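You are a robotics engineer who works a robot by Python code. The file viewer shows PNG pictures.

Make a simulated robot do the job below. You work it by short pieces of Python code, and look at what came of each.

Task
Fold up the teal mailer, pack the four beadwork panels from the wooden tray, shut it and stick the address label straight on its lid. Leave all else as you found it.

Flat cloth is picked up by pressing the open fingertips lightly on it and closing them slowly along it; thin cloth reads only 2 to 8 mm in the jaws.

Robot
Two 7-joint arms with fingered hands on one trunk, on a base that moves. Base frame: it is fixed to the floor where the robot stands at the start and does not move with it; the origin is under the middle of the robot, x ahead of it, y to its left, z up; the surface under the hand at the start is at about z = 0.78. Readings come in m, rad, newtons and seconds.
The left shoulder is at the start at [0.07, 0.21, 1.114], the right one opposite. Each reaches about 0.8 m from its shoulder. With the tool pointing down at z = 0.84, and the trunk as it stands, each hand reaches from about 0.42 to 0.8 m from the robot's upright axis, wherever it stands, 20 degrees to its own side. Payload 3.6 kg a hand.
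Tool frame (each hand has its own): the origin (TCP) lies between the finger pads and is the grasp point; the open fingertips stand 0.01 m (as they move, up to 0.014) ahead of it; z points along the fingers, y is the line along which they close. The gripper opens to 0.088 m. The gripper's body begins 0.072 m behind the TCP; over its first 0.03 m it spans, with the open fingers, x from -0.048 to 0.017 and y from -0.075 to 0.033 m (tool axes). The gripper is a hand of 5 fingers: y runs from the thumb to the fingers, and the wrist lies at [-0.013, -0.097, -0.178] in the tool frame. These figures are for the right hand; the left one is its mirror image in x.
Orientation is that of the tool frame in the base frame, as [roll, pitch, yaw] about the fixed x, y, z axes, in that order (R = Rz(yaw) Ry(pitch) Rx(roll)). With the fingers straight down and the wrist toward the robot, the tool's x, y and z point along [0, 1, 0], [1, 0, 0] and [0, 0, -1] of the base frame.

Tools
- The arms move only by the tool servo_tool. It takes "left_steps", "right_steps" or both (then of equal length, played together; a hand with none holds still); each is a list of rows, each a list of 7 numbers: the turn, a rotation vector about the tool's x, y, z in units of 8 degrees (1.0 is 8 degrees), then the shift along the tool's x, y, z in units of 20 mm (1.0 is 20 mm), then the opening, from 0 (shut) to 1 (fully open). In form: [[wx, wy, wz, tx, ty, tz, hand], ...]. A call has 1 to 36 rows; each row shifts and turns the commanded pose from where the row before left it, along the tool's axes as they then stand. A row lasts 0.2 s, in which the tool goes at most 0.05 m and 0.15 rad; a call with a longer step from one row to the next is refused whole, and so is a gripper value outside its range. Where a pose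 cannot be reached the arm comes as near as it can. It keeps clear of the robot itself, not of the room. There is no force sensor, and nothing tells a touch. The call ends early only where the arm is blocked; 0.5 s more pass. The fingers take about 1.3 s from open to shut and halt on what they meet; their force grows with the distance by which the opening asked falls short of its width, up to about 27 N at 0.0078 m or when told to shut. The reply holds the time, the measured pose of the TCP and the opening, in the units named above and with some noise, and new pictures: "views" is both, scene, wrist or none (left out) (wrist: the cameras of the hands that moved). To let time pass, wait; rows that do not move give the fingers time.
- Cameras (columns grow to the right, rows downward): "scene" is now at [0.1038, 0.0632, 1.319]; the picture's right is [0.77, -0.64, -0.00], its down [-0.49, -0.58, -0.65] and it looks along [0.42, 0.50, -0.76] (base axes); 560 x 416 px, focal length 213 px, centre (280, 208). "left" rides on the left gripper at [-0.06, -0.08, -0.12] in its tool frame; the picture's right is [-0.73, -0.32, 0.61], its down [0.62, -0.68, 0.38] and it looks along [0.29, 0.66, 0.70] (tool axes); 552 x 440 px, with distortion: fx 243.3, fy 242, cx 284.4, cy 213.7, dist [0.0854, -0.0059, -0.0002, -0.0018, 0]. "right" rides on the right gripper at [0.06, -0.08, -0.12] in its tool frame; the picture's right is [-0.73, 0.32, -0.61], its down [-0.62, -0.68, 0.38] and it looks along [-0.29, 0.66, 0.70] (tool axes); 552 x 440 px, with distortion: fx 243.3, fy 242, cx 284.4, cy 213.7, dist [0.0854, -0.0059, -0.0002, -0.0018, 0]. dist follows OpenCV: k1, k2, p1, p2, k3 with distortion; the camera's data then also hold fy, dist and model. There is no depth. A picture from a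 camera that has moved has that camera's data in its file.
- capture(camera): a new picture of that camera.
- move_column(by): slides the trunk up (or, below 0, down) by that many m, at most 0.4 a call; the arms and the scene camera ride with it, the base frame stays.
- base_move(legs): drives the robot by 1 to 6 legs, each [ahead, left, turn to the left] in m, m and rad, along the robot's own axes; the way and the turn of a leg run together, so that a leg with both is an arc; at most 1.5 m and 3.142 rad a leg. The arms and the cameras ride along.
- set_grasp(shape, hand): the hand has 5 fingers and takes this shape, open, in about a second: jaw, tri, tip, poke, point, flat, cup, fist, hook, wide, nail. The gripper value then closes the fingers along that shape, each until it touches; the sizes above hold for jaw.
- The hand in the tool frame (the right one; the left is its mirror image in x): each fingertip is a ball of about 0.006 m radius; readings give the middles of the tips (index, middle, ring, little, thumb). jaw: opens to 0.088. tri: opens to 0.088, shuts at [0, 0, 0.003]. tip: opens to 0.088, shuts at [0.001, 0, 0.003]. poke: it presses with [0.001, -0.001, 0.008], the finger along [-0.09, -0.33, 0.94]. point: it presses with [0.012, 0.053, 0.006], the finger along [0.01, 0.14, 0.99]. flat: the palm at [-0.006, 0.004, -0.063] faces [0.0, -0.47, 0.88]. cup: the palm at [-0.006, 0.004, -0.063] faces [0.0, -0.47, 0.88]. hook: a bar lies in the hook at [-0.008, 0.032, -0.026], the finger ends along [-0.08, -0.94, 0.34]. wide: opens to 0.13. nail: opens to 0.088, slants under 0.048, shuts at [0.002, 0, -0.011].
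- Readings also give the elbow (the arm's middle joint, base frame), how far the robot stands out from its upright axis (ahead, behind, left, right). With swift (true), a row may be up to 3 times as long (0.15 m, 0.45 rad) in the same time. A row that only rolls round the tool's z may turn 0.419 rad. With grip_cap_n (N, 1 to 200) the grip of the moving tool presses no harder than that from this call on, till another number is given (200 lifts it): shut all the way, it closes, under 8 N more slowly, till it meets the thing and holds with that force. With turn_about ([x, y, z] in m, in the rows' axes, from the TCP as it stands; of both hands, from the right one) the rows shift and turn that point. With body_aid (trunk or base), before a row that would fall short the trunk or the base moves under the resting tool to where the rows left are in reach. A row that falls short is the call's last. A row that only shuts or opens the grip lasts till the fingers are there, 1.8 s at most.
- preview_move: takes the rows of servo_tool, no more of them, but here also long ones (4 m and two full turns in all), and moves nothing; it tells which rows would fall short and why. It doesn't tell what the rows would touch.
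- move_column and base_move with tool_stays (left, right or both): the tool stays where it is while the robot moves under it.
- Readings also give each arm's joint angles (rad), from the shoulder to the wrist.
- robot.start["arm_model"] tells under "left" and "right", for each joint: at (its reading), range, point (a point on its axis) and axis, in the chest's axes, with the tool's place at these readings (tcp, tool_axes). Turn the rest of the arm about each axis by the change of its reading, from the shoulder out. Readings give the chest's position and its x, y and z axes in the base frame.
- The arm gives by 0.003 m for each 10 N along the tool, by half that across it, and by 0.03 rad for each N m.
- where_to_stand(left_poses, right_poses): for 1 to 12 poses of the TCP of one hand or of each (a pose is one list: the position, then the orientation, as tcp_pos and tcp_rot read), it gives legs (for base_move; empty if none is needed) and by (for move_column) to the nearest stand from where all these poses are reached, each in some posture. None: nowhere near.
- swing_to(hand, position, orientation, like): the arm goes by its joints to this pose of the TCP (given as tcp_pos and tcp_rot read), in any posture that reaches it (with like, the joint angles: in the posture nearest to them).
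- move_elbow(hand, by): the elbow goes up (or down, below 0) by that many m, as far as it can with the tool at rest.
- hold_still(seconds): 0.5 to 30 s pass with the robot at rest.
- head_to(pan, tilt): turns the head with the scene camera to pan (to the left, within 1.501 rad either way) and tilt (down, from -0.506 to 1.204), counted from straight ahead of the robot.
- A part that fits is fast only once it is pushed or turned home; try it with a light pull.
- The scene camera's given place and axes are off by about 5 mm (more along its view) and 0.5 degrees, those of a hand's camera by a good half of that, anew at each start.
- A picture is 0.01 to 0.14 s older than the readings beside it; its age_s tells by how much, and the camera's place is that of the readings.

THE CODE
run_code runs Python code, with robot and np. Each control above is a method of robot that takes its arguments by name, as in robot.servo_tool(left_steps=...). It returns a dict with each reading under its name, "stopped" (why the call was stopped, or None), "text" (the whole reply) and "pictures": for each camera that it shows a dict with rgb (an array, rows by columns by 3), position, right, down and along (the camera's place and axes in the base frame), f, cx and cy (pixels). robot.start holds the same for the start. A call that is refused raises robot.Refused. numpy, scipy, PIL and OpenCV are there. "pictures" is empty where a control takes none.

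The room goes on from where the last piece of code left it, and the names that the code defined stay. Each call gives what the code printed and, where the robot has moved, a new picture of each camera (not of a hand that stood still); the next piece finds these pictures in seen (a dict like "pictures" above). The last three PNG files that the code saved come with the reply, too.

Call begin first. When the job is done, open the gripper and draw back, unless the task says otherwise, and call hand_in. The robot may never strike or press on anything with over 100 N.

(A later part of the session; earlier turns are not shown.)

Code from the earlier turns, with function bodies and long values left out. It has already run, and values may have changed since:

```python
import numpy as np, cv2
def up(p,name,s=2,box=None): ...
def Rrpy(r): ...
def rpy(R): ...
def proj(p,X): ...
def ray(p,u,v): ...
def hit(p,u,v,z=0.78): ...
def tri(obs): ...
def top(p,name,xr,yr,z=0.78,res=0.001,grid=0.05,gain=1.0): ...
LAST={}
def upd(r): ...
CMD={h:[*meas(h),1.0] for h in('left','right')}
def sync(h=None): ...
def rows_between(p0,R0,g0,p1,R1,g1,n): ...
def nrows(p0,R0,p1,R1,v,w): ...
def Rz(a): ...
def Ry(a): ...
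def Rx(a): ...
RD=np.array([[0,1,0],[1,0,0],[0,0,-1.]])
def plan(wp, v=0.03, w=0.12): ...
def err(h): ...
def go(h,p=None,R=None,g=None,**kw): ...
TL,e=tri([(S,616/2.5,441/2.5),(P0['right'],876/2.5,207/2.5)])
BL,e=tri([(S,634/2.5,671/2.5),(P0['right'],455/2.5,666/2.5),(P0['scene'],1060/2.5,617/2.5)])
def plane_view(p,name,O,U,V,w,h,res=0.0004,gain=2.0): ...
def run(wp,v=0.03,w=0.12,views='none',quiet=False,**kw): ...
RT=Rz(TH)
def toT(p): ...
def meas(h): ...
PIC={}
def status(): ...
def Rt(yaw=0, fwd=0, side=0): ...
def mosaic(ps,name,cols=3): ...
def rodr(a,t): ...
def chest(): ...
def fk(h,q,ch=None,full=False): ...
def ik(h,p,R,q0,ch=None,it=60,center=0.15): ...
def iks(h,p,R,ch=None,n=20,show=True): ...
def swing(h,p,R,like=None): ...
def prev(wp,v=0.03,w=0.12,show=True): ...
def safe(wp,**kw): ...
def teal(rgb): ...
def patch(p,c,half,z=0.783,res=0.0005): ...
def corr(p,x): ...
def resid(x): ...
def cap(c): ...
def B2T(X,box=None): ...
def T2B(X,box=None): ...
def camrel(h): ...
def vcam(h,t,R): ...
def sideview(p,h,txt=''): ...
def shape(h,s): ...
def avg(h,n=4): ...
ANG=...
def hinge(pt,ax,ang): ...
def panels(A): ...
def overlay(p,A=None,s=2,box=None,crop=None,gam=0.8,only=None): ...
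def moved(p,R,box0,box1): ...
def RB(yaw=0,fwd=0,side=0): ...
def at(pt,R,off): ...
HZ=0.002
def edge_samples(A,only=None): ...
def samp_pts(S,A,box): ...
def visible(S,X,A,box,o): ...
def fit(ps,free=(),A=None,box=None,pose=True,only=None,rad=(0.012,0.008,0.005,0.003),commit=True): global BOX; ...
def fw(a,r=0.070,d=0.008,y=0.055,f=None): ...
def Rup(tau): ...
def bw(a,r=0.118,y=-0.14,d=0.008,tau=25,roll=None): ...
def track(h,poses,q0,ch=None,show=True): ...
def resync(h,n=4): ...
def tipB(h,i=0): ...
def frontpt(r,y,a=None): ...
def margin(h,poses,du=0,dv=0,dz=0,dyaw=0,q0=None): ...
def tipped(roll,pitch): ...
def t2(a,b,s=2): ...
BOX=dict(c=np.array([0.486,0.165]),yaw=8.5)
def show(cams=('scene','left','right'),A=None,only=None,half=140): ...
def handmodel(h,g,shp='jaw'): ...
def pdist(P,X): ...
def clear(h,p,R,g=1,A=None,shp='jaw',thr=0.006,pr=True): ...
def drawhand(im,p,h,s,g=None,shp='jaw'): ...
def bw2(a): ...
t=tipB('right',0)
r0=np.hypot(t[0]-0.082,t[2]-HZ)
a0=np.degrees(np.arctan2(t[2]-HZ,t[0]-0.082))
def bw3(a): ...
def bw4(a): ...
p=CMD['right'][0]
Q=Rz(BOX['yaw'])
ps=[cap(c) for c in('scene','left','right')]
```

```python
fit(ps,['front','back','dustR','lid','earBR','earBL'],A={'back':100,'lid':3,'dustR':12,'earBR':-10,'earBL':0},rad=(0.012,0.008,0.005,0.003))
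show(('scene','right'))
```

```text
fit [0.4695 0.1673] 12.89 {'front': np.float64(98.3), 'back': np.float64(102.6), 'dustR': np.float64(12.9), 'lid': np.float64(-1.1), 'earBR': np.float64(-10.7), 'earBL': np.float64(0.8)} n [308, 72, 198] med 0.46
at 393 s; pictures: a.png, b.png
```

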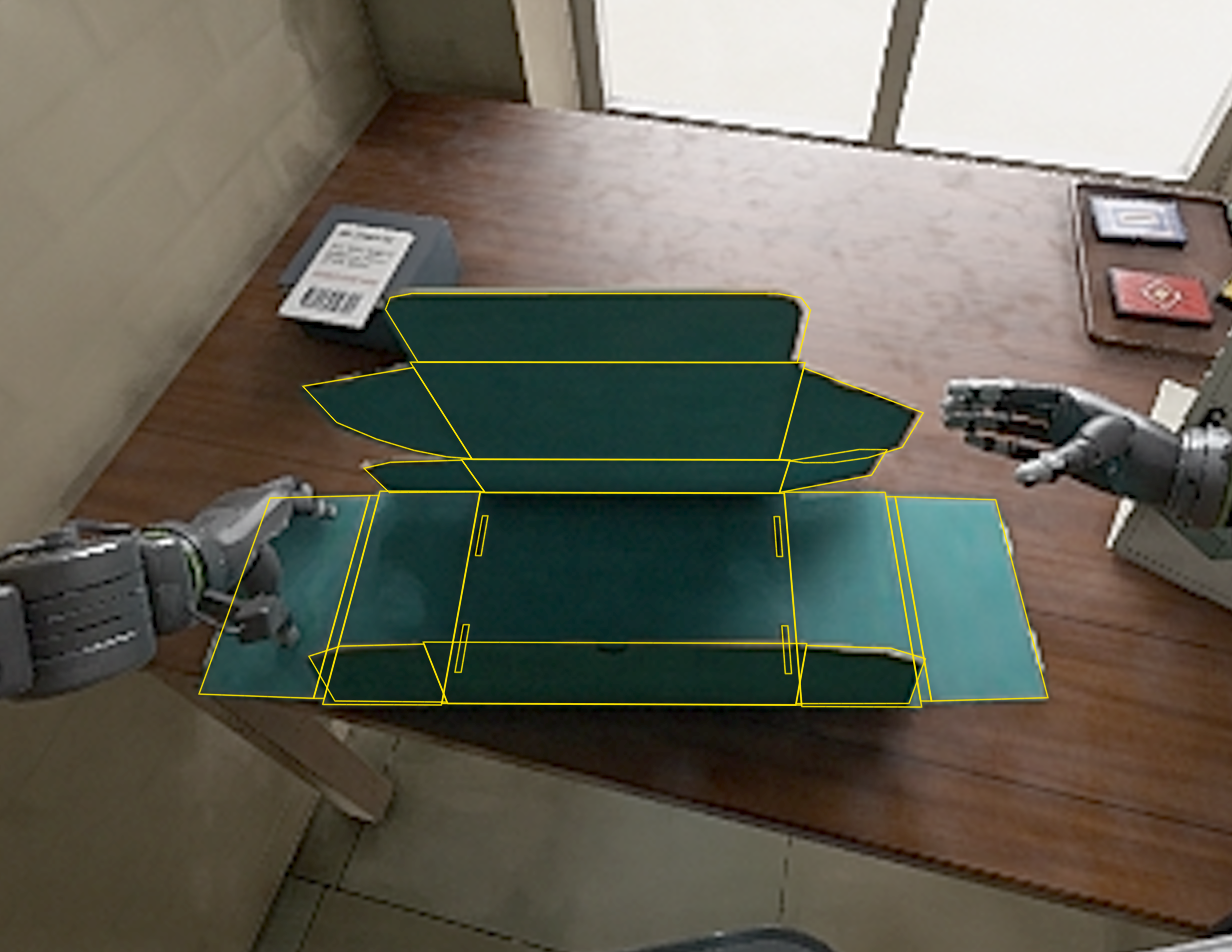

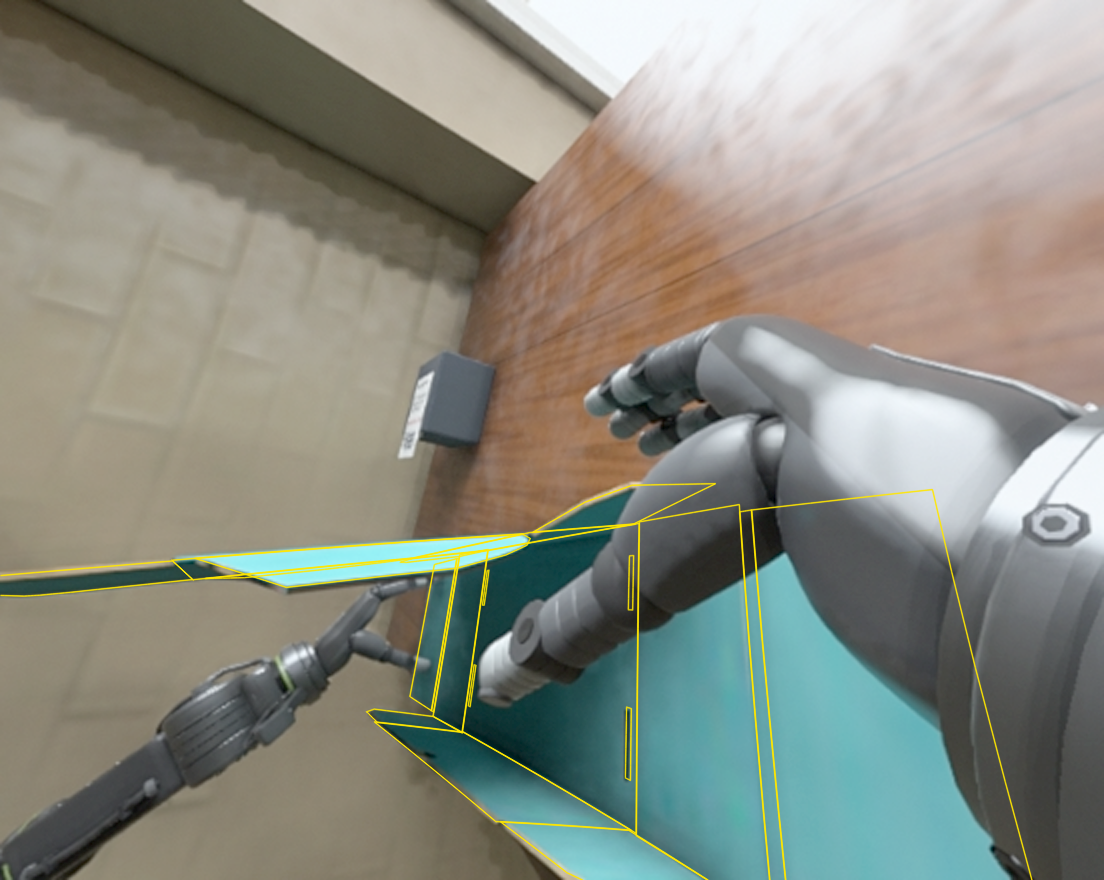

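```python
_hm=handmodel
from functools import lru_cache
@lru_cache(None)
def handmodel(h,g,shp='jaw'):
    if shp!='point':
        S,N=_hm(h,g,shp);return S,np.array(N)
    S,N=_hm('right',1,'tip');N=np.array(N);k=~np.isin(N,['index','thumb','thenar']);S=list(S[k]);N=list(N[k])
    for n,a,b,r0,r1,m in[('index',[.007,.046,-.064],[.012,.0548,-.0007],.0075,.006,9),('thumb',[.014,.008,-.048],[.016,.028,-.023],.011,.0065,4),('thenar',[.008,-.012,-.075],[.012,.004,-.055],.019,.014,3)]:
        for t in np.linspace(0,1,m): S.append([*(np.array(a)*(1-t)+np.array(b)*t),r0*(1-t)+r1*t]);N.append(n)
    S=np.array(S)
    if h=='left': S[:,0]*=-1
    return S,np.array(N)
def pdist(P,X):
    e1=P[1]-P[0];e1/=np.linalg.norm(e1);nn=np.cross(e1,P[-1]-P[0]);nn/=np.linalg.norm(nn);e2=np.cross(nn,e1)
    c=np.stack([(P-P[0])@e1,(P-P[0])@e2],1);D=X-P[0];q=np.stack([D@e1,D@e2],-1)
    E=np.roll(c,-1,0)-c;W=q[...,None,:]-c;t=np.clip((W*E).sum(-1)/(E*E).sum(-1),0,1)
    d=np.linalg.norm(W-t[...,None]*E,axis=-1).min(-1);cr=E[:,0]*W[...,1]-E[:,1]*W[...,0]
    ins=(cr>=0).all(-1)|(cr<=0).all(-1)
    return np.hypot(np.where(ins,0,d),D@nn)-0.0015
def search(h,pt,off,A,contact,g=1,shp='point',grid=None,top=6,other=None):
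    S,N=handmodel(h,g,shp);Rs=np.array([Rt(*o) for o in grid])
    X=np.asarray(pt)+np.einsum('kij,nj->kni',Rs,S[:,:3]-off);best=X[...,2]-S[:,3]
    for n,P in panels({**ANG,**A}).items():
        if n.startswith('slot'): continue
        d=pdist(P,X)-S[:,3]
        if n==contact[1]: d=d+np.where(N==contact[0],0.012,0)
        best=np.minimum(best,d)
    return best.min(1)
def earpt(which,e,rho,z,d=0.008,A=None):
    A={**ANG,**(A or {}),which:e};P=panels(A)[which];up_=P[-1]-P[0];up_/=np.linalg.norm(up_)
    out=P[1]-P[0];out-=up_*(out@up_);out/=np.linalg.norm(out)
    n=np.cross(up_,out)*(1 if which in('earFL','earBR') else -1)
    return P[0]+out*rho+up_*z+n*d
print(earpt('earBR',0,0.055,0.045),earpt('earFR',0,0.055,0.045),earpt('earBL',0,0.055,0.045),earpt('earFL',0,0.055,0.045))
PT=np.array([0.012,0.0548,-0.0007])
grid=[(y,f,s) for y in range(-15,121,15) for f in range(-15,61,15) for s in(-20,0,20)]
for e in(-11,20,50,80,105,125):
    A={'back':np.interp(e,[0,45],[102,94]),'earBR':e}
    c=search('right',earpt('earBR',e,0.058,0.048,A=A),PT,A,('index','earBR'),grid=grid)
    print(e,[(grid[i],int(c[i]*1000)) for i in np.argsort(-c)[:40] if c[i]>0.004])
```

```text
[ 0.07956713 -0.1755      0.04961388] [-0.08312877 -0.1755      0.04966263] [0.07956713 0.1755     0.04961388] [-0.08312877  0.1755      0.04966263]
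-11 [((120, 0, 20), 12), ((120, -15, 20), 12), ((120, 30, 20), 12), ((120, 45, 0), 12), ((120, 30, 0), 12), ((120, 30, -20), 12), ((120, 15, 20), 12), ((120, 15, 0), 12), ((105, -15, 20), 12), ((120, 45, 20), 12), ((105, 0, 20), 12), ((120, -15, 0), 11), ((120, 0, 0), 11), ((90, -15, 20), 11), ((105, 15, 20), 11), ((120, 15, -20), 10), ((105, 30, 20), 10), ((30, 15, 20), 9), ((105, 30, 0), 9), ((120, 45, -20), 8), ((45, 15, 0), 8), ((105, 45, -20), 8), ((30, 15, 0), 8), ((105, -15, 0), 8), ((105, 45, 0), 8), ((105, 30, -20), 8), ((105, 45, 20), 8), ((45, 30, 20), 7), ((60, 30, 0), 7), ((105, 15, 0), 7), ((75, -15, 20), 7), ((15, 15, 20), 7), ((15, 15, 0), 7), ((90, 0, 20), 7), ((60, 45, 20), 7), ((60, 30, 20), 7), ((75, 45, 20), 7), ((75, 45, 0), 6), ((105, 0, 0), 6), ((120, 0, -20), 6)]
20 [((75, -15, 20), 12), ((120, 0, 0), 12), ((120, 0, -20), 12), ((120, -15, 20), 12), ((120, 0, 20), 12), ((120, 15, 20), 12), ((120, 15, 0), 12), ((120, 15, -20), 12), ((120, 30, 0), 12), ((120, 30, 20), 12), ((120, 45, 0), 12), ((120, 45, 20), 12), ((120, 30, -20), 12), ((105, 30, 20), 12), ((105, 45, 20), 12), ((105, 45, 0), 12), ((105, -15, 20), 12), ((105, 15, -20), 12), ((105, 0, 20), 12), ((105, 0, 0), 12), ((105, 15, 0), 12), ((105, 30, 0), 12), ((105, 30, -20), 12), ((105, 15, 20), 12), ((90, 30, 0), 12), ((90, 30, 20), 12), ((90, 45, 0), 12), ((90, 45, 20), 12), ((90, 30, -20), 12), ((90, 15, 20), 12), ((90, 0, 20), 12), ((90, -15, 20), 12), ((90, 15, 0), 12), ((75, 0, 20), 11), ((105, 0, -20), 11), ((90, 0, 0), 11), ((60, -15, 20), 10), ((75, 15, 20), 10), ((75, 30, 20), 9), ((90, 15, -20), 9)]
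50 [((75, 45, 0), 12), ((60, 15, 20), 12), ((60, 30, -20), 12), ((60, 30, 0), 12), ((60, 45, 0), 12), ((60, 45, 20), 12), ((60, 30, 20), 12), ((75, 15, 0), 12), ((75, 15, 20), 12), ((75, 45, 20), 12), ((75, 30, 20), 12), ((75, 30, 0), 12), ((75, 15, -20), 12), ((75, 30, -20), 12), ((60, 0, 20), 12), ((120, 30, -20), 12), ((120, 30, 0), 12), ((120, 30, 20), 12), ((105, 45, 20), 12), ((105, 30, 0), 12), ((105, 30, 20), 12), ((105, 15, 20), 12), ((105, 30, -20), 12), ((105, 45, 0), 12), ((105, 15, 0), 12), ((90, 30, 20), 12), ((90, 45, 0), 12), ((90, 45, 20), 12), ((90, 30, 0), 12), ((90, 15, 0), 12), ((90, 30, -20), 12), ((90, 15, 20), 12), ((120, 45, 0), 12), ((120, 45, 20), 12), ((60, 15, 0), 11), ((120, 15, 20), 10), ((75, 0, 20), 10), ((45, 0, 20), 10), ((90, 15, -20), 9), ((60, 0, 0), 9)]
80 [((30, 15, 20), 12), ((30, 0, 20), 12), ((60, 15, 20), 12), ((60, 30, -20), 12), ((60, 30, 0), 12), ((60, 30, 20), 12), ((60, 45, 0), 12), ((75, 15, -20), 12), ((75, 15, 20), 12), ((75, 30, -20), 12), ((45, 30, 20), 12), ((45, 30, 0), 12), ((45, 15, 20), 12), ((75, 30, 0), 12), ((75, 45, 0), 12), ((75, 30, 20), 12), ((60, 15, -20), 12), ((60, 15, 0), 12), ((45, 0, 20), 12), ((45, 15, 0), 12), ((45, 15, -20), 12), ((90, 30, 0), 12), ((90, 45, 0), 12), ((90, 30, 20), 12), ((105, 45, 0), 12), ((105, 30, 20), 12), ((120, 45, 0), 12), ((45, 45, 0), 11), ((15, -15, 20), 11), ((120, 45, 20), 11), ((105, 45, 20), 11), ((75, 45, 20), 11), ((90, 45, 20), 11), ((60, 45, 20), 11), ((45, 45, 20), 11), ((75, 0, -20), 11), ((60, 0, -20), 10), ((30, 15, 0), 10), ((90, 30, -20), 10), ((15, 0, 20), 9)]
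105 [((0, -15, 20), 12), ((0, 0, 20), 12), ((15, 0, 20), 12), ((30, 0, 20), 12), ((30, 0, 0), 12), ((30, 15, 20), 12), ((15, -15, 20), 12), ((75, 15, -20), 12), ((75, 45, 0), 12), ((75, 30, 20), 12), ((60, 30, 20), 12), ((60, 30, 0), 12), ((45, 15, 20), 12), ((45, 30, 20), 12), ((60, 0, -20), 12), ((45, 15, 0), 12), ((60, 45, 0), 12), ((75, 0, -20), 12), ((60, 15, -20), 12), ((60, 30, -20), 12), ((75, 30, -20), 12), ((90, 45, 0), 12), ((15, 0, 0), 12), ((60, 15, 20), 11), ((45, 0, -20), 11), ((105, 45, 20), 11), ((15, -15, 0), 10), ((90, -15, -20), 10), ((-15, -15, 20), 10), ((75, 45, 20), 10), ((90, 45, 20), 9), ((60, 45, 20), 9), ((30, 15, 0), 9), ((30, 0, -20), 9), ((45, 15, -20), 9), ((75, -15, -20), 8), ((45, 0, 20), 8), ((45, 0, 0), 7), ((-15, 0, 20), 7), ((90, 0, -20), 7)]
125 [((-15, -15, 20), 12), ((-15, 0, 20), 12), ((0, 0, 20), 12), ((0, 0, 0), 12), ((0, -15, 20), 12), ((30, 15, 20), 12), ((15, 0, 0), 12), ((15, 0, 20), 12), ((30, 15, 0), 12), ((30, 0, 0), 12), ((60, 45, 0), 12), ((60, 30, 20), 12), ((60, 0, -20), 12), ((45, 0, -20), 12), ((45, 15, -20), 12), ((45, 15, 0), 12), ((60, 15, -20), 12), ((60, 30, -20), 12), ((75, 0, -20), 12), ((75, 30, -20), 11), ((30, 0, -20), 11), ((75, 15, -20), 11), ((0, -15, 0), 10), ((75, -15, -20), 10), ((60, 30, 0), 10), ((45, 15, 20), 10), ((15, -15, 0), 9), ((75, 45, 20), 9), ((90, 45, 20), 9), ((15, 0, -20), 9), ((60, 45, 20), 9), ((75, 45, 0), 9), ((60, -15, -20), 8), ((45, 30, 20), 8), ((-15, 0, 0), 8), ((-15, -15, 0), 7), ((30, 0, 20), 7), ((15, -15, 20), 7), ((0, 0, -20), 7), ((15, 15, 20), 7)]
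at 393 s; pictures: none, as the robot has not moved
```

```python
for e in(0,25,55,85,105,125):
    A={'back':94,'earBR':85,'front':np.interp(e,[0,45],[98,92]),'earFR':e}
    c=search('right',earpt('earFR',e,0.058,0.052,A=A),PT,A,('index','earFR'),grid=grid)
    print(e,sorted([grid[i] for i in range(len(grid)) if c[i]>0.008]))
```

```text
0 [(-15, -15, -20), (-15, -15, 0), (-15, -15, 20), (-15, 0, -20), (-15, 0, 0), (-15, 0, 20), (-15, 15, -20), (-15, 15, 0), (-15, 15, 20), (-15, 30, -20), (-15, 30, 0), (-15, 30, 20), (-15, 45, -20), (-15, 45, 0), (-15, 45, 20), (0, -15, -20), (0, -15, 0), (0, -15, 20), (0, 0, -20), (0, 0, 0), (0, 0, 20), (0, 15, -20), (0, 15, 0), (0, 15, 20), (0, 30, -20), (0, 30, 0), (0, 30, 20), (0, 45, -20), (0, 45, 0), (0, 45, 20), (15, -15, -20), (15, -15, 0), (15, -15, 20), (15, 0, -20), (15, 0, 0), (15, 0, 20), (15, 15, -20), (15, 15, 0), (15, 15, 20), (15, 30, -20), (15, 30, 0), (15, 30, 20), (15, 45, -20), (15, 45, 0), (15, 45, 20), (30, -15, -20), (30, -15, 0), (30, -15, 20), (30, 0, -20), (30, 0, 0), (30, 0, 20), (30, 15, -20), (30, 15, 0), (30, 15, 20), (30, 30, -20), (30, 30, 0), (30, 30, 20), (30, 45, -20), (30, 45, 0), (30, 45, 20), (45, -15, -20), (45, -15, 0), (45, 0, -20), (45, 0, 0), (45, 0, 20), (45, 15, -20), (45, 15, 0), (45, 15, 20), (45, 30, -20), (45, 30, 0), (45, 30, 20), (45, 45, -20), (45, 45, 0), (45, 45, 20), (60, -15, -20), (60, -15, 0), (60, 0, -20), (60, 0, 0), (60, 0, 20), (60, 15, -20), (60, 15, 0), (60, 15, 20), (60, 30, -20), (60, 30, 0), (60, 30, 20), (60, 45, -20), (60, 45, 0), (60, 45, 20), (75, -15, -20), (75, -15, 0), (75, 0, -20), (75, 0, 0), (75, 0, 20), (75, 15, -20), (75, 15, 0), (75, 15, 20), (75, 30, -20), (75, 30, 0), (75, 30, 20), (75, 45, -20), (75, 45, 0), (75, 45, 20), (90, -15, -20), (90, -15, 0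), (90, 0, -20), (90, 0, 0), (90, 15, -20), (90, 15, 0), (90, 30, -20), (90, 30, 0), (90, 30, 20), (90, 45, -20), (90, 45, 0), (105, -15, -20), (105, -15, 0), (105, 0, -20), (105, 15, -20), (105, 30, -20), (120, -15, -20), (120, -15, 0)]
25 [(-15, -15, 0), (-15, -15, 20), (-15, 0, -20), (-15, 0, 0), (-15, 0, 20), (-15, 15, -20), (-15, 15, 0), (-15, 15, 20), (-15, 30, -20), (-15, 30, 0), (-15, 30, 20), (-15, 45, -20), (-15, 45, 0), (-15, 45, 20), (0, -15, -20), (0, -15, 0), (0, -15, 20), (0, 0, -20), (0, 0, 0), (0, 0, 20), (0, 15, -20), (0, 15, 0), (0, 15, 20), (0, 30, -20), (0, 30, 0), (0, 30, 20), (0, 45, -20), (0, 45, 0), (0, 45, 20), (15, -15, -20), (15, -15, 0), (15, -15, 20), (15, 0, -20), (15, 0, 0), (15, 0, 20), (15, 15, -20), (15, 15, 0), (15, 15, 20), (15, 30, -20), (15, 30, 0), (15, 30, 20), (15, 45, -20), (15, 45, 0), (15, 45, 20), (30, -15, -20), (30, -15, 0), (30, -15, 20), (30, 0, -20), (30, 0, 0), (30, 0, 20), (30, 15, -20), (30, 15, 0), (30, 15, 20), (30, 30, -20), (30, 30, 0), (30, 30, 20), (30, 45, -20), (30, 45, 0), (30, 45, 20), (45, -15, -20), (45, -15, 0), (45, -15, 20), (45, 0, -20), (45, 0, 0), (45, 0, 20), (45, 15, -20), (45, 15, 0), (45, 15, 20), (45, 30, -20), (45, 30, 0), (45, 30, 20), (45, 45, -20), (45, 45, 0), (45, 45, 20), (60, -15, -20), (60, -15, 0), (60, 0, -20), (60, 0, 0), (60, 0, 20), (60, 15, -20), (60, 15, 0), (60, 15, 20), (60, 30, -20), (60, 30, 0), (60, 30, 20), (60, 45, -20), (60, 45, 0), (60, 45, 20), (75, -15, -20), (75, -15, 0), (75, 0, -20), (75, 0, 0), (75, 0, 20), (75, 15, -20), (75, 15, 0), (75, 15, 20), (75, 30, -20), (75, 30, 0), (75, 30, 20), (75, 45, -20), (75, 45, 0), (75, 45, 20), (90, -15, -20), (90, -15, 0), (90, 0, -20), (90, 0, 0), (90, 0, 20), (90, 15, -20), (90, 15, 0), (90, 15, 20), (90, 30, -20), (90, 30, 0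), (90, 30, 20), (90, 45, -20), (90, 45, 0), (90, 45, 20), (105, -15, -20), (105, -15, 0), (105, 0, -20), (105, 0, 0), (105, 15, -20), (105, 15, 0), (105, 15, 20), (105, 30, -20), (105, 30, 0), (105, 30, 20), (105, 45, -20), (105, 45, 0), (105, 45, 20), (120, -15, -20), (120, -15, 0), (120, 0, -20), (120, 0, 0), (120, 15, -20), (120, 15, 0), (120, 30, -20), (120, 30, 0), (120, 45, -20), (120, 45, 0)]
55 [(-15, -15, 20), (-15, 0, 20), (-15, 15, 20), (-15, 30, 0), (-15, 30, 20), (-15, 45, -20), (-15, 45, 0), (0, -15, 0), (0, -15, 20), (0, 0, 0), (0, 0, 20), (0, 15, -20), (0, 15, 0), (0, 15, 20), (0, 30, -20), (0, 30, 0), (0, 30, 20), (0, 45, -20), (0, 45, 0), (0, 45, 20), (15, -15, 0), (15, -15, 20), (15, 0, -20), (15, 0, 0), (15, 0, 20), (15, 15, -20), (15, 15, 0), (15, 15, 20), (15, 30, -20), (15, 30, 0), (15, 30, 20), (15, 45, -20), (15, 45, 0), (15, 45, 20), (30, -15, 0), (30, -15, 20), (30, 0, -20), (30, 0, 0), (30, 0, 20), (30, 15, -20), (30, 15, 0), (30, 15, 20), (30, 30, -20), (30, 30, 0), (30, 30, 20), (30, 45, -20), (30, 45, 0), (30, 45, 20), (45, -15, -20), (45, -15, 0), (45, -15, 20), (45, 0, -20), (45, 0, 0), (45, 0, 20), (45, 15, -20), (45, 15, 0), (45, 15, 20), (45, 30, -20), (45, 30, 0), (45, 30, 20), (45, 45, -20), (45, 45, 0), (45, 45, 20), (60, -15, -20), (60, -15, 0), (60, -15, 20), (60, 0, -20), (60, 0, 0), (60, 0, 20), (60, 15, -20), (60, 15, 0), (60, 15, 20), (60, 30, -20), (60, 30, 0), (60, 30, 20), (60, 45, -20), (60, 45, 0), (60, 45, 20), (75, -15, -20), (75, -15, 0), (75, -15, 20), (75, 0, -20), (75, 0, 0), (75, 0, 20), (75, 15, -20), (75, 15, 0), (75, 15, 20), (75, 30, -20), (75, 30, 0), (75, 30, 20), (75, 45, -20), (75, 45, 0), (75, 45, 20), (90, -15, -20), (90, -15, 0), (90, 0, -20), (90, 0, 0), (90, 0, 20), (90, 15, -20), (90, 15, 0), (90, 15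, 20), (90, 30, -20), (90, 30, 0), (90, 30, 20), (90, 45, -20), (90, 45, 0), (90, 45, 20), (105, -15, -20), (105, -15, 0), (105, 0, -20), (105, 0, 0), (105, 0, 20), (105, 15, -20), (105, 15, 0), (105, 15, 20), (105, 30, -20), (105, 30, 0), (105, 30, 20), (105, 45, -20), (105, 45, 0), (105, 45, 20), (120, -15, -20), (120, 0, -20), (120, 15, -20), (120, 15, 0), (120, 15, 20), (120, 30, -20), (120, 30, 0), (120, 30, 20), (120, 45, -20), (120, 45, 0), (120, 45, 20)]
85 [(15, -15, 20), (15, 0, 20), (15, 15, 20), (15, 30, 0), (15, 30, 20), (15, 45, 0), (30, -15, 0), (30, -15, 20), (30, 0, 0), (30, 0, 20), (30, 15, -20), (30, 15, 0), (30, 15, 20), (30, 30, -20), (30, 30, 0), (30, 30, 20), (30, 45, 0), (30, 45, 20), (45, -15, 0), (45, -15, 20), (45, 0, -20), (45, 0, 0), (45, 0, 20), (45, 15, -20), (45, 15, 0), (45, 15, 20), (45, 30, -20), (45, 30, 0), (45, 30, 20), (45, 45, 0), (45, 45, 20), (60, -15, 0), (60, -15, 20), (60, 0, -20), (60, 0, 0), (60, 0, 20), (60, 15, -20), (60, 15, 0), (60, 15, 20), (60, 30, -20), (60, 30, 0), (60, 30, 20), (60, 45, 0), (60, 45, 20), (75, -15, 0), (75, 0, -20), (75, 0, 0), (75, 0, 20), (75, 15, -20), (75, 15, 0), (75, 15, 20), (75, 30, -20), (75, 30, 0), (75, 30, 20), (75, 45, 0), (75, 45, 20), (90, -15, -20), (90, -15, 0), (90, 0, -20), (90, 0, 0), (90, 15, -20), (90, 15, 0), (90, 15, 20), (90, 30, -20), (90, 30, 0), (90, 30, 20), (90, 45, 0), (90, 45, 20), (105, -15, -20), (105, 0, -20), (105, 15, -20), (105, 15, 0), (105, 30, -20), (105, 30, 0), (105, 30, 20), (105, 45, 0), (105, 45, 20), (120, -15, -20), (120, 0, -20), (120, 15, -20), (120, 30, -20), (120, 45, 0), (120, 45, 20)]
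105 [(30, -15, 20), (30, 0, 20), (30, 15, 20), (45, -15, 20), (45, 0, 0), (45, 0, 20), (45, 15, -20), (45, 15, 0), (45, 15, 20), (45, 30, -20), (45, 30, 0), (45, 30, 20), (45, 45, 0), (45, 45, 20), (60, -15, 0), (60, -15, 20), (60, 0, -20), (60, 0, 0), (60, 0, 20), (60, 15, -20), (60, 15, 0), (60, 15, 20), (60, 30, -20), (60, 30, 0), (60, 30, 20), (60, 45, 0), (60, 45, 20), (75, -15, 0), (75, 0, -20), (75, 0, 0), (75, 0, 20), (75, 15, -20), (75, 15, 0), (75, 15, 20), (75, 30, -20), (75, 30, 0), (75, 30, 20), (75, 45, 0), (75, 45, 20), (90, 0, -20), (90, 0, 0), (90, 15, -20), (90, 15, 0), (90, 15, 20), (90, 30, -20), (90, 30, 0), (90, 30, 20), (90, 45, 0), (90, 45, 20), (105, -15, -20), (105, 0, -20), (105, 15, -20), (120, -15, -20)]
125 [(45, -15, 20), (45, 0, 20), (60, 15, 0), (60, 15, 20), (60, 30, -20), (60, 30, 0), (60, 30, 20), (60, 45, -20), (60, 45, 0), (60, 45, 20), (75, -15, 0), (75, 0, -20), (75, 0, 0), (75, 15, -20), (75, 30, -20), (90, -15, 0), (90, 0, -20), (90, 15, -20), (105, 0, -20), (105, 15, -20), (120, 0, -20)]
at 393 s; pictures: none, as the robot has not moved
```

```python
def clear(h,p,R,g=1,A=None,shp='jaw',thr=0.006,pr=True):
    S,N=handmodel(h,round(float(g),2),shp);X=T2B(np.asarray(p)+S[:,:3]@R.T);out={}
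    D={n:pdist(P,X)-S[:,3] for n,P in panels({**ANG,**(A or {})}).items() if not n.startswith('slot')}
    D['table']=X[:,2]-S[:,3]
    for n,d in D.items():
        for part in set(N):
            m=d[N==part].min()
            if m<thr: out[str(part)+'-'+n]=int(round(m*1000))
    if pr: print('   ',dict(sorted(out.items(),key=lambda kv:kv[1])))
    return out
def pathclear(wp,shp=None,thr=0.006,A=None):
    hs,rows,states=plan(wp,0.015,0.12)
    for h in hs:
        o={}
        for i,(p,R,g) in enumerate(states[h]):
            for k,v in clear(h,p,R,g,A,shp or LAST[h+'_shape'],thr,False).items():
                if k not in o or v<o[k][0]: o[k]=(v,i)
        print(h,len(states[h]),dict(sorted(o.items(),key=lambda kv:kv[1])))
pH=B2T([-0.018,0.045,0.0])
wp=[{'left':(CMD['left'][0]+[0,0,0.03],None,None),'v':0.01},{'left':(B2T([-0.02,0.25,0.07]),RB(-30),None)},{'left':(B2T([-0.02,0.22,0.06]),RB(-80,-1),None)},{'left':(pH+[0,0,0.04],None,None)},{'left':(pH+[0,0,0.025],None,None)},{'left':(pH+[0,0,0.005],None,None),'v':0.005}]
pathclear(wp,thr=0.012);print(prev(wp))
def earpose(h,which,e,o,rho=0.058,z=0.05,d=0.008,A=None):
    R=RB(*o);off=PT*[1 if h=='right' else -1,1,1]
    return at(B2T(earpt(which,e,rho,z,d,A)),R,off),R,None
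def oB(e,s=1): return (s*np.interp(e,[-11,20,50,80,125],[105,95,80,65,55]),np.interp(e,[80,125],[30,22]),0)
print(margin('right',[earpose('right','earBR',e,oB(e)) for e in(-30,0,50,90,125)]))
print(margin('right',[earpose('right','earFR',e,(65,22,0)) for e in(-20,0,50,90,125)]))
```

```text
left 33 {'middle-base': (-7, 32), 'index-base': (-7, 32), 'thumb-base': (-6, 32), 'middle-table': (-5, 32), 'ring-base': (-5, 32), 'index-table': (-4, 32), 'thumb-table': (-3, 32), 'ring-table': (-2, 32), 'middle-inL': (1, 0), 'ring-inL': (2, 0), 'thumb-inL': (3, 0), 'index-inL': (4, 0), 'little-base': (9, 32), 'wrist-dustL': (10, 27)}
True
([-0.01, 0.11, 0.34, 0.55, 0.36], array([ 0.75,  1.2 , -1.67,  2.12,  2.5 ,  0.3 , -1.54]))
([0.25, 0.3, 0.4, 0.41, 0.37], array([-0.41,  0.71, -0.17,  2.15,  1.24, -0.69, -0.84]))
at 395 s; pictures: scene
```

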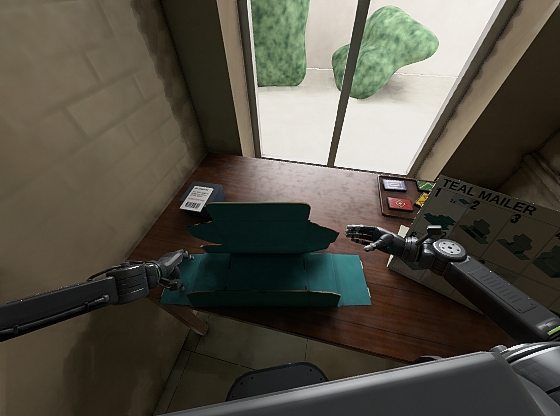

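```python
wp=[{'left':(CMD['left'][0]+[0,0,0.03],None,None),'v':0.01},{'left':(B2T([-0.09,0.27,0.17]),RB(-10),None),'right':(B2T([-0.03,-0.27,0.17]),RB(50,30),None)},{'right':(B2T([-0.1,-0.27,0.17]),RB(15,10),None)}]
pathclear(wp,thr=0.02);safe(wp);status()
r=upd(robot.base_move(legs=[[-0.16,0.03,0],[0,0,np.radians(-17)]]));sync()
upd(robot.head_to(pan=0.05,tilt=0.85));sync();status()
ps=[cap(c) for c in('scene','left','right')]
fit(ps,['front','back','lid'])
show(('scene',))
```

```text
left 25 {'middle-inL': (1, 0), 'ring-inL': (2, 0), 'thumb-inL': (3, 0), 'index-inL': (4, 0), 'middle-table': (5, 0), 'ring-table': (6, 0), 'thumb-table': (7, 0), 'index-table': (8, 0), 'little-inL': (14, 0), 'little-table': (18, 0)}
right 25 {}
left hand would fall short: row 17, 18, 19 (row 17: joint 4 at its end (1 is at the shoulder); short by 0.004 m and 0.0 rad; the last pose is in reach with the trunk moved by 0.05 m; with body_aid the robot looks for a place from which the rows are in reach)
right hand would fall short: row 21, 22, 23, 24, 25 (row 21: joint 4 at its end (1 is at the shoulder); short by 0.011 m and 0.105 rad; the last pose is in reach with the trunk moved by 0.15 m; with body_aid the robot looks for a place from which the rows are in reach)
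NOT RUN
left [0.4226 0.4063 0.7938] z [ 0.06 -0.13 -0.99] y [0.97 0.26 0.03] w 0.0815 jaw q [1.066, 1.15, -1.798, 2.028, 0.278, -0.681, 1.466] elbow [0.103 0.548 1.115]
right [ 0.5727 -0.0631  0.9165] z [-0.36  0.93  0.08] y [ 0.84  0.36 -0.41] w 0.0802 jaw q [-0.368, 0.97, 0.002, 1.761, 2.477, -0.791, 0.22] elbow [ 0.3   -0.386  1.025]
base [0.094 0.03  0.   ] 22.1 chest z 1.1959 out [0.508, 0.267, 0.547, 0.534]
left [0.3571 0.2625 0.7931] z [ 0.02 -0.13 -0.99] y [ 1.   -0.04  0.03] w 0.0837 jaw q [1.063, 1.152, -1.794, 2.032, 0.272, -0.686, 1.47] elbow [0.093 0.491 1.117]
right [ 0.3625 -0.2295  0.9169] z [-0.07  0.99  0.08] y [ 0.9   0.1  -0.41] w 0.0802 jaw q [-0.37, 0.97, 0.003, 1.761, 2.477, -0.791, 0.22] elbow [ 0.007 -0.46   1.025]
base [-0.065 -0.005  0.   ] 4.7 chest z 1.1943 out [0.507, 0.267, 0.548, 0.534]
fit [0.4669 0.1708] 12.08 {'front': np.float64(92.4), 'back': np.float64(101.2), 'lid': np.float64(4.9)} n [48, 23] med 0.61
at 405 s; pictures: scene, right, left, a.png
```

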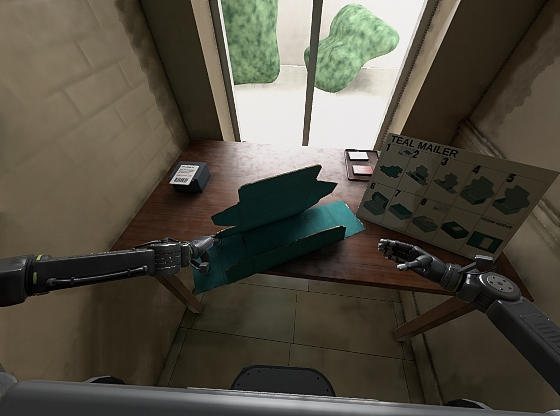

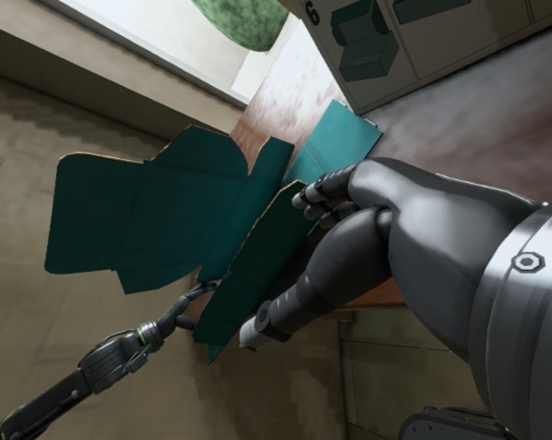

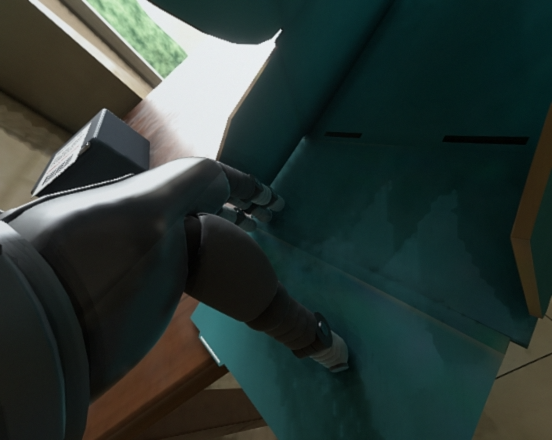

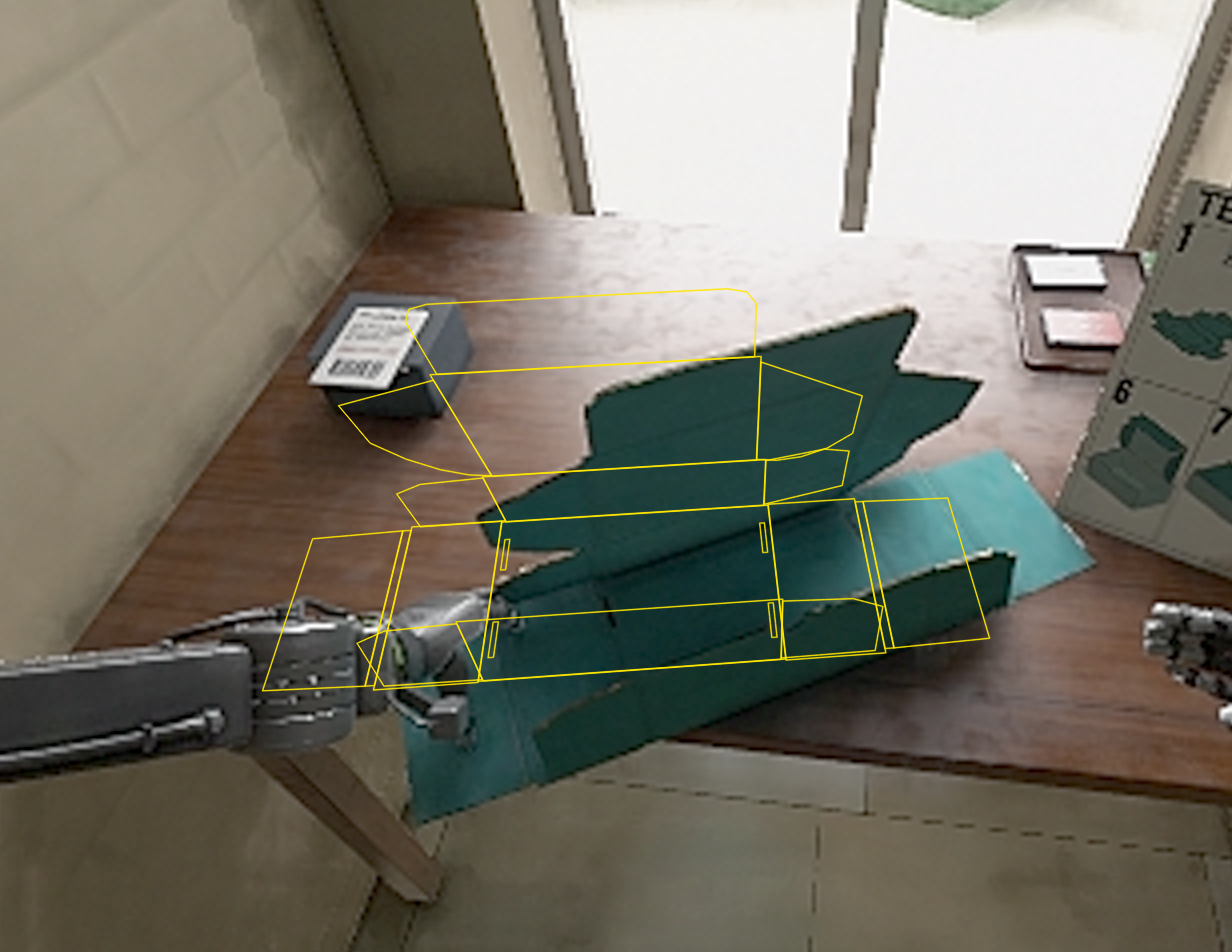

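```python
def safe(wp,**kw):
    if not prev(wp,kw.get('v',0.03),kw.get('w',0.12)): raise RuntimeError('NOT RUN: out of reach')
    r=run(wp,**kw)
    if r.get('bad'): raise RuntimeError('move ended early')
    return r
S=PIC['scene'];u,v=proj(S,B2T([0.03,0,0.11]));u=int(np.clip(u,154,406));v=int(np.clip(v,119,297));ox,oy=u-154,v-119;print(ox,oy)
def sp(x,y): return (x+.5)/4-.5+ox,(y+.5)/4-.5+oy
a=hit(S,*sp(1095,566),0.783);b=hit(S,*sp(1002,451),0.783);c=hit(S,*sp(415,822),0.783);print(a,b,c)
print('card BL',hit(S,*sp(1057,515),0.782),RT.T@BL,'TL',proj(S,RT.T@TL),sp(1192,182))
yaw=np.degrees(np.arctan2(*(c-a)[[0,1]]*[-1,1]));cen=(a+c)/2+Rz(yaw)@[0.0765,0,0];print(yaw,cen)
fit(ps,['front','back','lid'],A={'front':98,'back':102,'lid':-1},box=dict(c=cen[:2],yaw=yaw),rad=(0.02,0.012,0.008,0.005,0.003))
show()
```

```text
92 88
[ 0.53937374 -0.23037204  0.783     ] [ 0.67088781 -0.15683808  0.783     ] [0.24680214 0.28124098 0.783     ]
card BL [ 0.59522328 -0.20317263  0.782     ] [ 0.58841807 -0.18921528  0.78393982] TL [385.08888665 133.95655155] (389.625, 133.125)
29.7635609447943 [0.45949616 0.06341075 0.783     ]
fit [0.4579 0.0622] 30.66 {'front': np.float64(97.6), 'back': np.float64(111.0), 'lid': np.float64(-21.3)} n [303, 59, 133] med 0.57
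at 409 s; pictures: a.png, b.png, c.png
```

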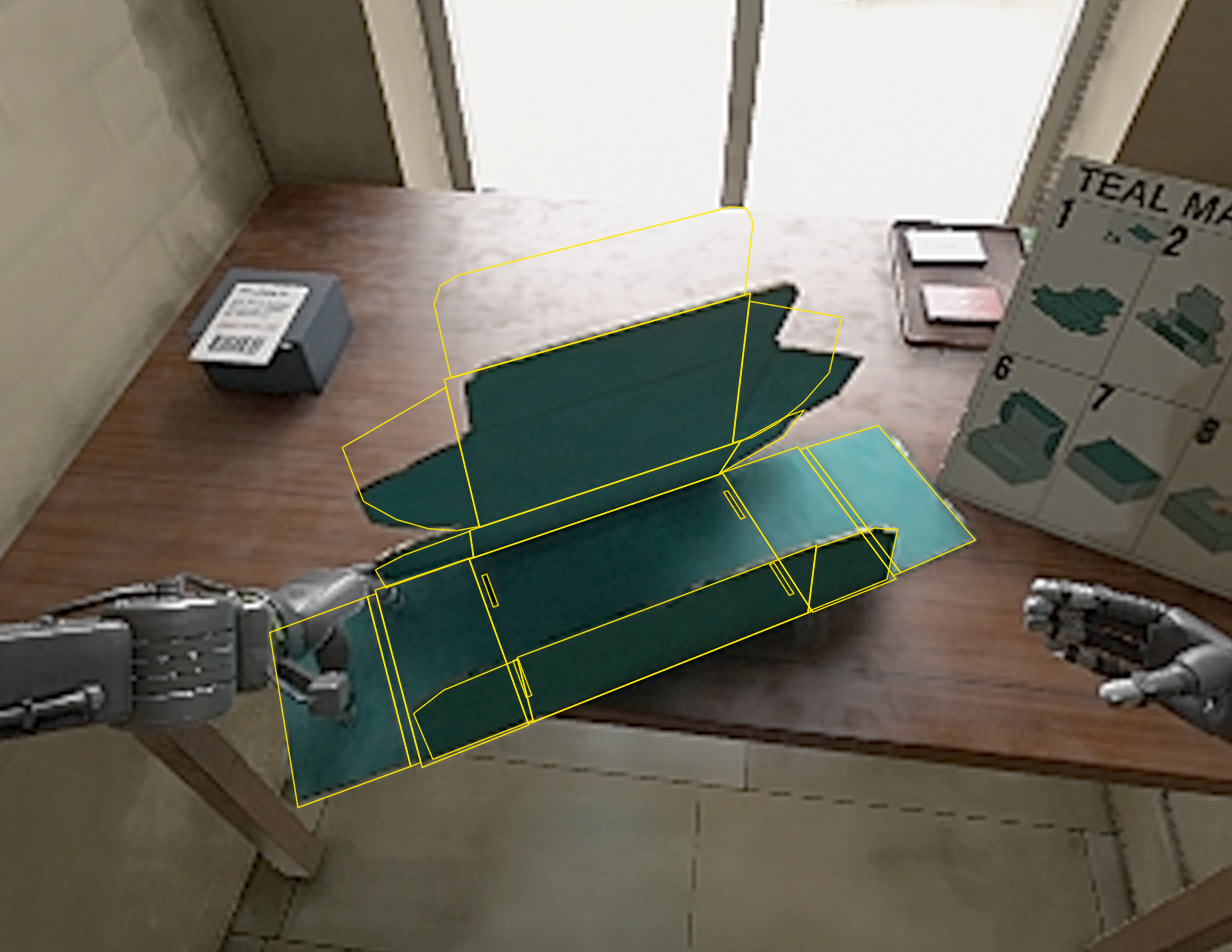

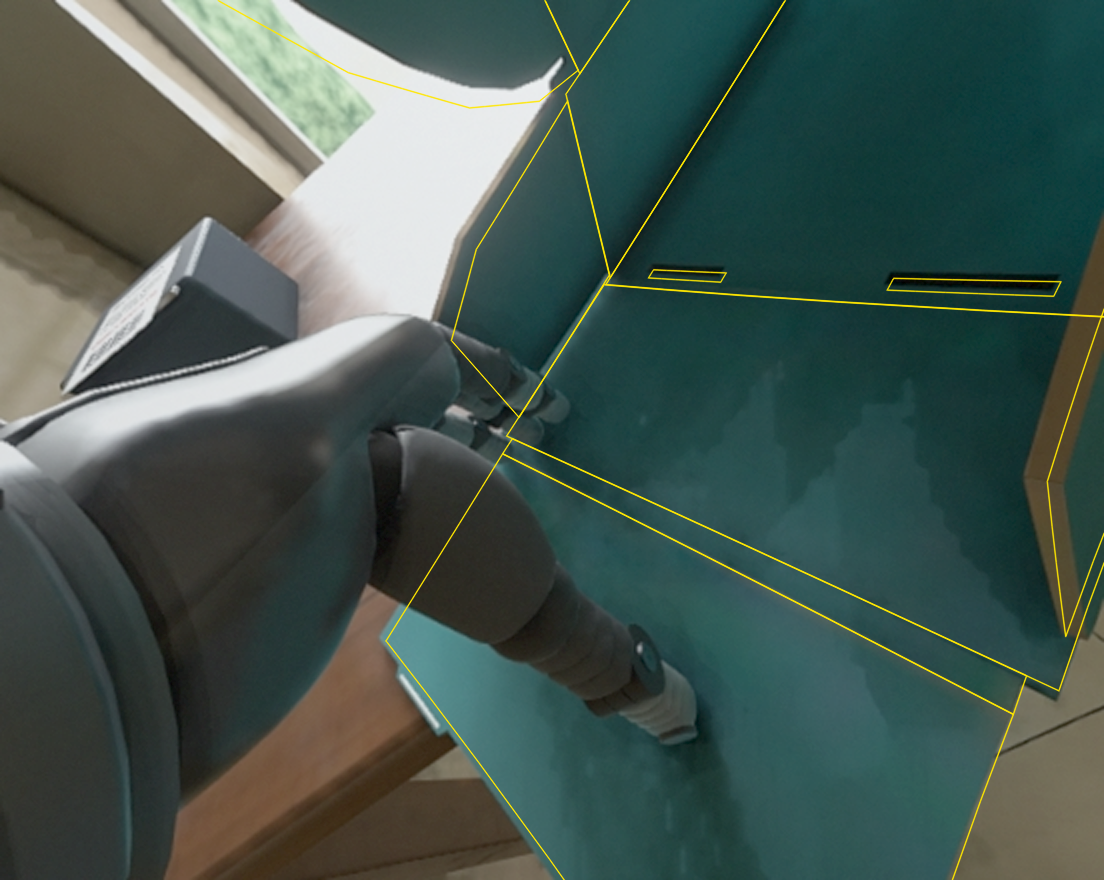

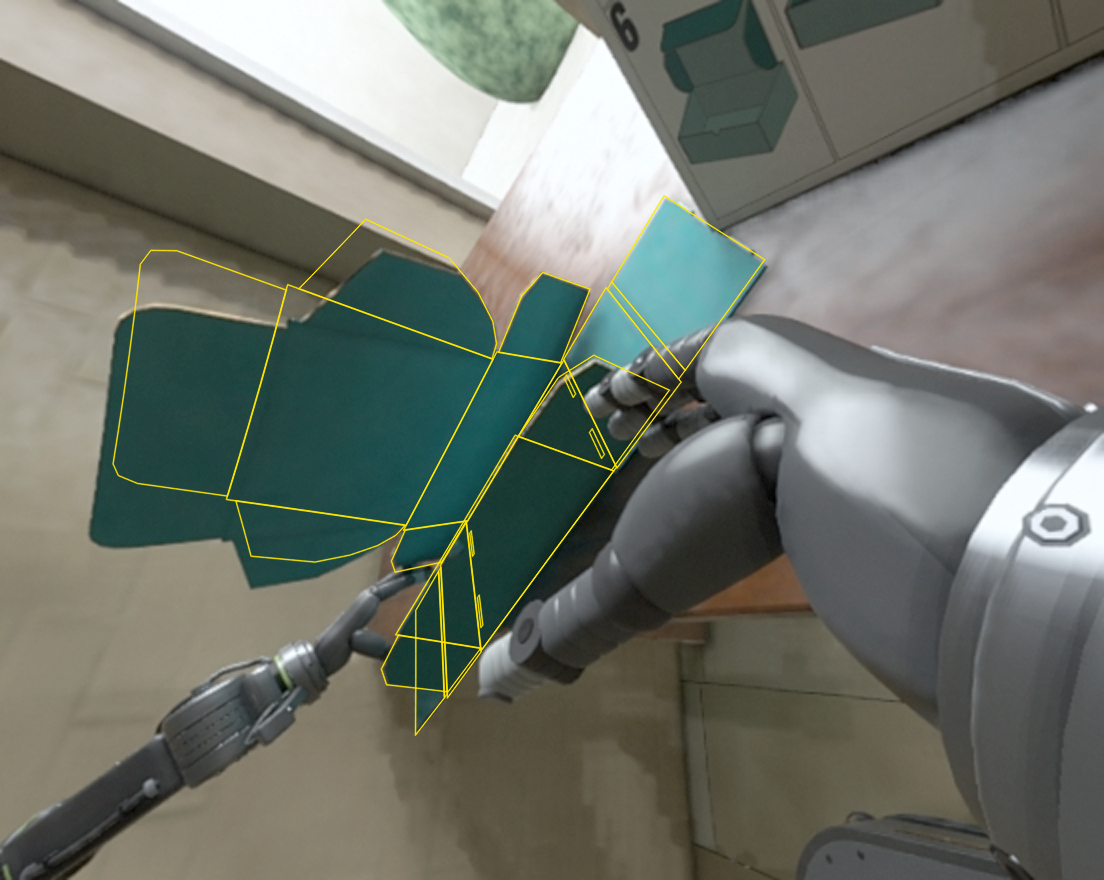

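```python
fit(ps,['front','back','lid'],A={'front':98,'back':104,'lid':0},rad=(0.008,0.005,0.003))
Q=Rz(BOX['yaw']);p=CMD['left'][0]
wp=[{'left':(p+Q@[0,0.0,0.012],None,None),'v':0.005},{'left':(p+Q@[-0.015,0.03,0.04],None,None),'v':0.01},{'left':(p+Q@[-0.05,0.03,0.14],None,None)}]
pathclear(wp,thr=0.015);safe(wp);resync('left',1)
ps=[cap(c) for c in('scene','left','right')]
fit(ps,['front','back','lid'],rad=(0.008,0.005,0.003));status()
B1=dict(c=np.array([0.41,0.085]),yaw=0.7)
for h,y in(('left',0.09),('right',-0.09)):
  for side in(-25,-10,10,25):
    Rp=Rz(BOX['yaw'])@Ry(ANG['front']-90)@Rx(side)@RD
    print(h,side,margin(h,[(frontpt(0.13,y),Rp),(frontpt(0.064,y),Rp),moved(frontpt(0.064,y),Rp,BOX,B1)]))
show(('scene',))
```

```text
fit [0.458  0.0624] 30.7 {'front': np.float64(97.5), 'back': np.float64(111.3), 'lid': np.float64(-9.0)} n [280, 60, 155] med 0.58
left 16 {'index-earBL': (-4, 0), 'middle-earBL': (2, 2), 'thumb-inL': (4, 0), 'middle-sideL': (5, 0), 'middle-stripL': (5, 0), 'ring-stripL': (6, 0), 'ring-inL': (6, 0), 'thumb-table': (7, 0), 'ring-sideL': (8, 0), 'index-sideL': (8, 0), 'middle-table': (8, 0), 'middle-inL': (9, 0), 'ring-table': (9, 0), 'ring-earBL': (10, 2), 'index-table': (11, 0), 'palm-earBL': (14, 0), 'index-stripL': (14, 0)}
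left at [0.3    0.2625 0.9299] err mm [ 1.2 -0.2 -3.2] deg [-0.2  0.5  0.2] w 0.0855
resync left [ 1.1 -0.5 -2.7] sd [0. 0. 0.] [-0.15  0.52  0.22]
fit [0.4586 0.0627] 30.31 {'front': np.float64(97.5), 'back': np.float64(112.5), 'lid': np.float64(-7.0)} n [309, 175, 142] med 0.49
left [0.2999 0.2622 0.9304] z [ 0.01 -0.14 -0.99] y [ 1.   -0.03  0.02] w 0.0855 jaw q [1.271, 1.471, -1.662, 2.487, 0.661, -0.92, 1.232] elbow [0.017 0.52  1.172]
right [ 0.3628 -0.229   0.9168] z [-0.08  0.99  0.08] y [ 0.9   0.1  -0.41] w 0.0802 jaw q [-0.37, 0.97, 0.003, 1.761, 2.477, -0.791, 0.22] elbow [ 0.007 -0.46   1.025]
base [-0.065 -0.005  0.   ] 4.7 chest z 1.196 out [0.465, 0.267, 0.577, 0.533]
left -25 ([0.05, 0.11, 0.35], array([ 1.23,  1.1 , -1.86,  2.16,  0.58, -0.67,  1.61]))
left -10 ([0.11, 0.13, 0.31], array([ 1.55,  0.9 , -2.18,  2.2 ,  0.55, -0.9 ,  1.75]))
left 10 ([0.19, 0.18, 0.16], array([ 1.75,  0.54, -2.4 ,  2.19,  0.67, -1.14,  1.87]))
left 25 ([0.15, 0.12, 0.05], array([ 1.83,  0.23, -2.52,  2.13,  0.85, -1.24,  1.92]))
right -25 ([0.11, 0.2, 0.13], array([ 1.81, -0.12, -2.39,  1.89,  1.22, -1.28,  2.01]))
right -10 ([0.15, 0.29, 0.14], array([ 1.72,  0.15, -2.29,  2.03,  0.94, -1.27,  2.11]))
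right 10 ([0.3, 0.46, 0.05], array([ 1.17,  0.61, -1.76,  2.16,  0.52, -1.37,  1.86]))
right 25 ([0.4, 0.55, 0.21], array([ 0.68,  0.74, -1.28,  2.2 ,  0.36, -1.21,  1.65]))
at 418 s; pictures: scene, left, a.png
```

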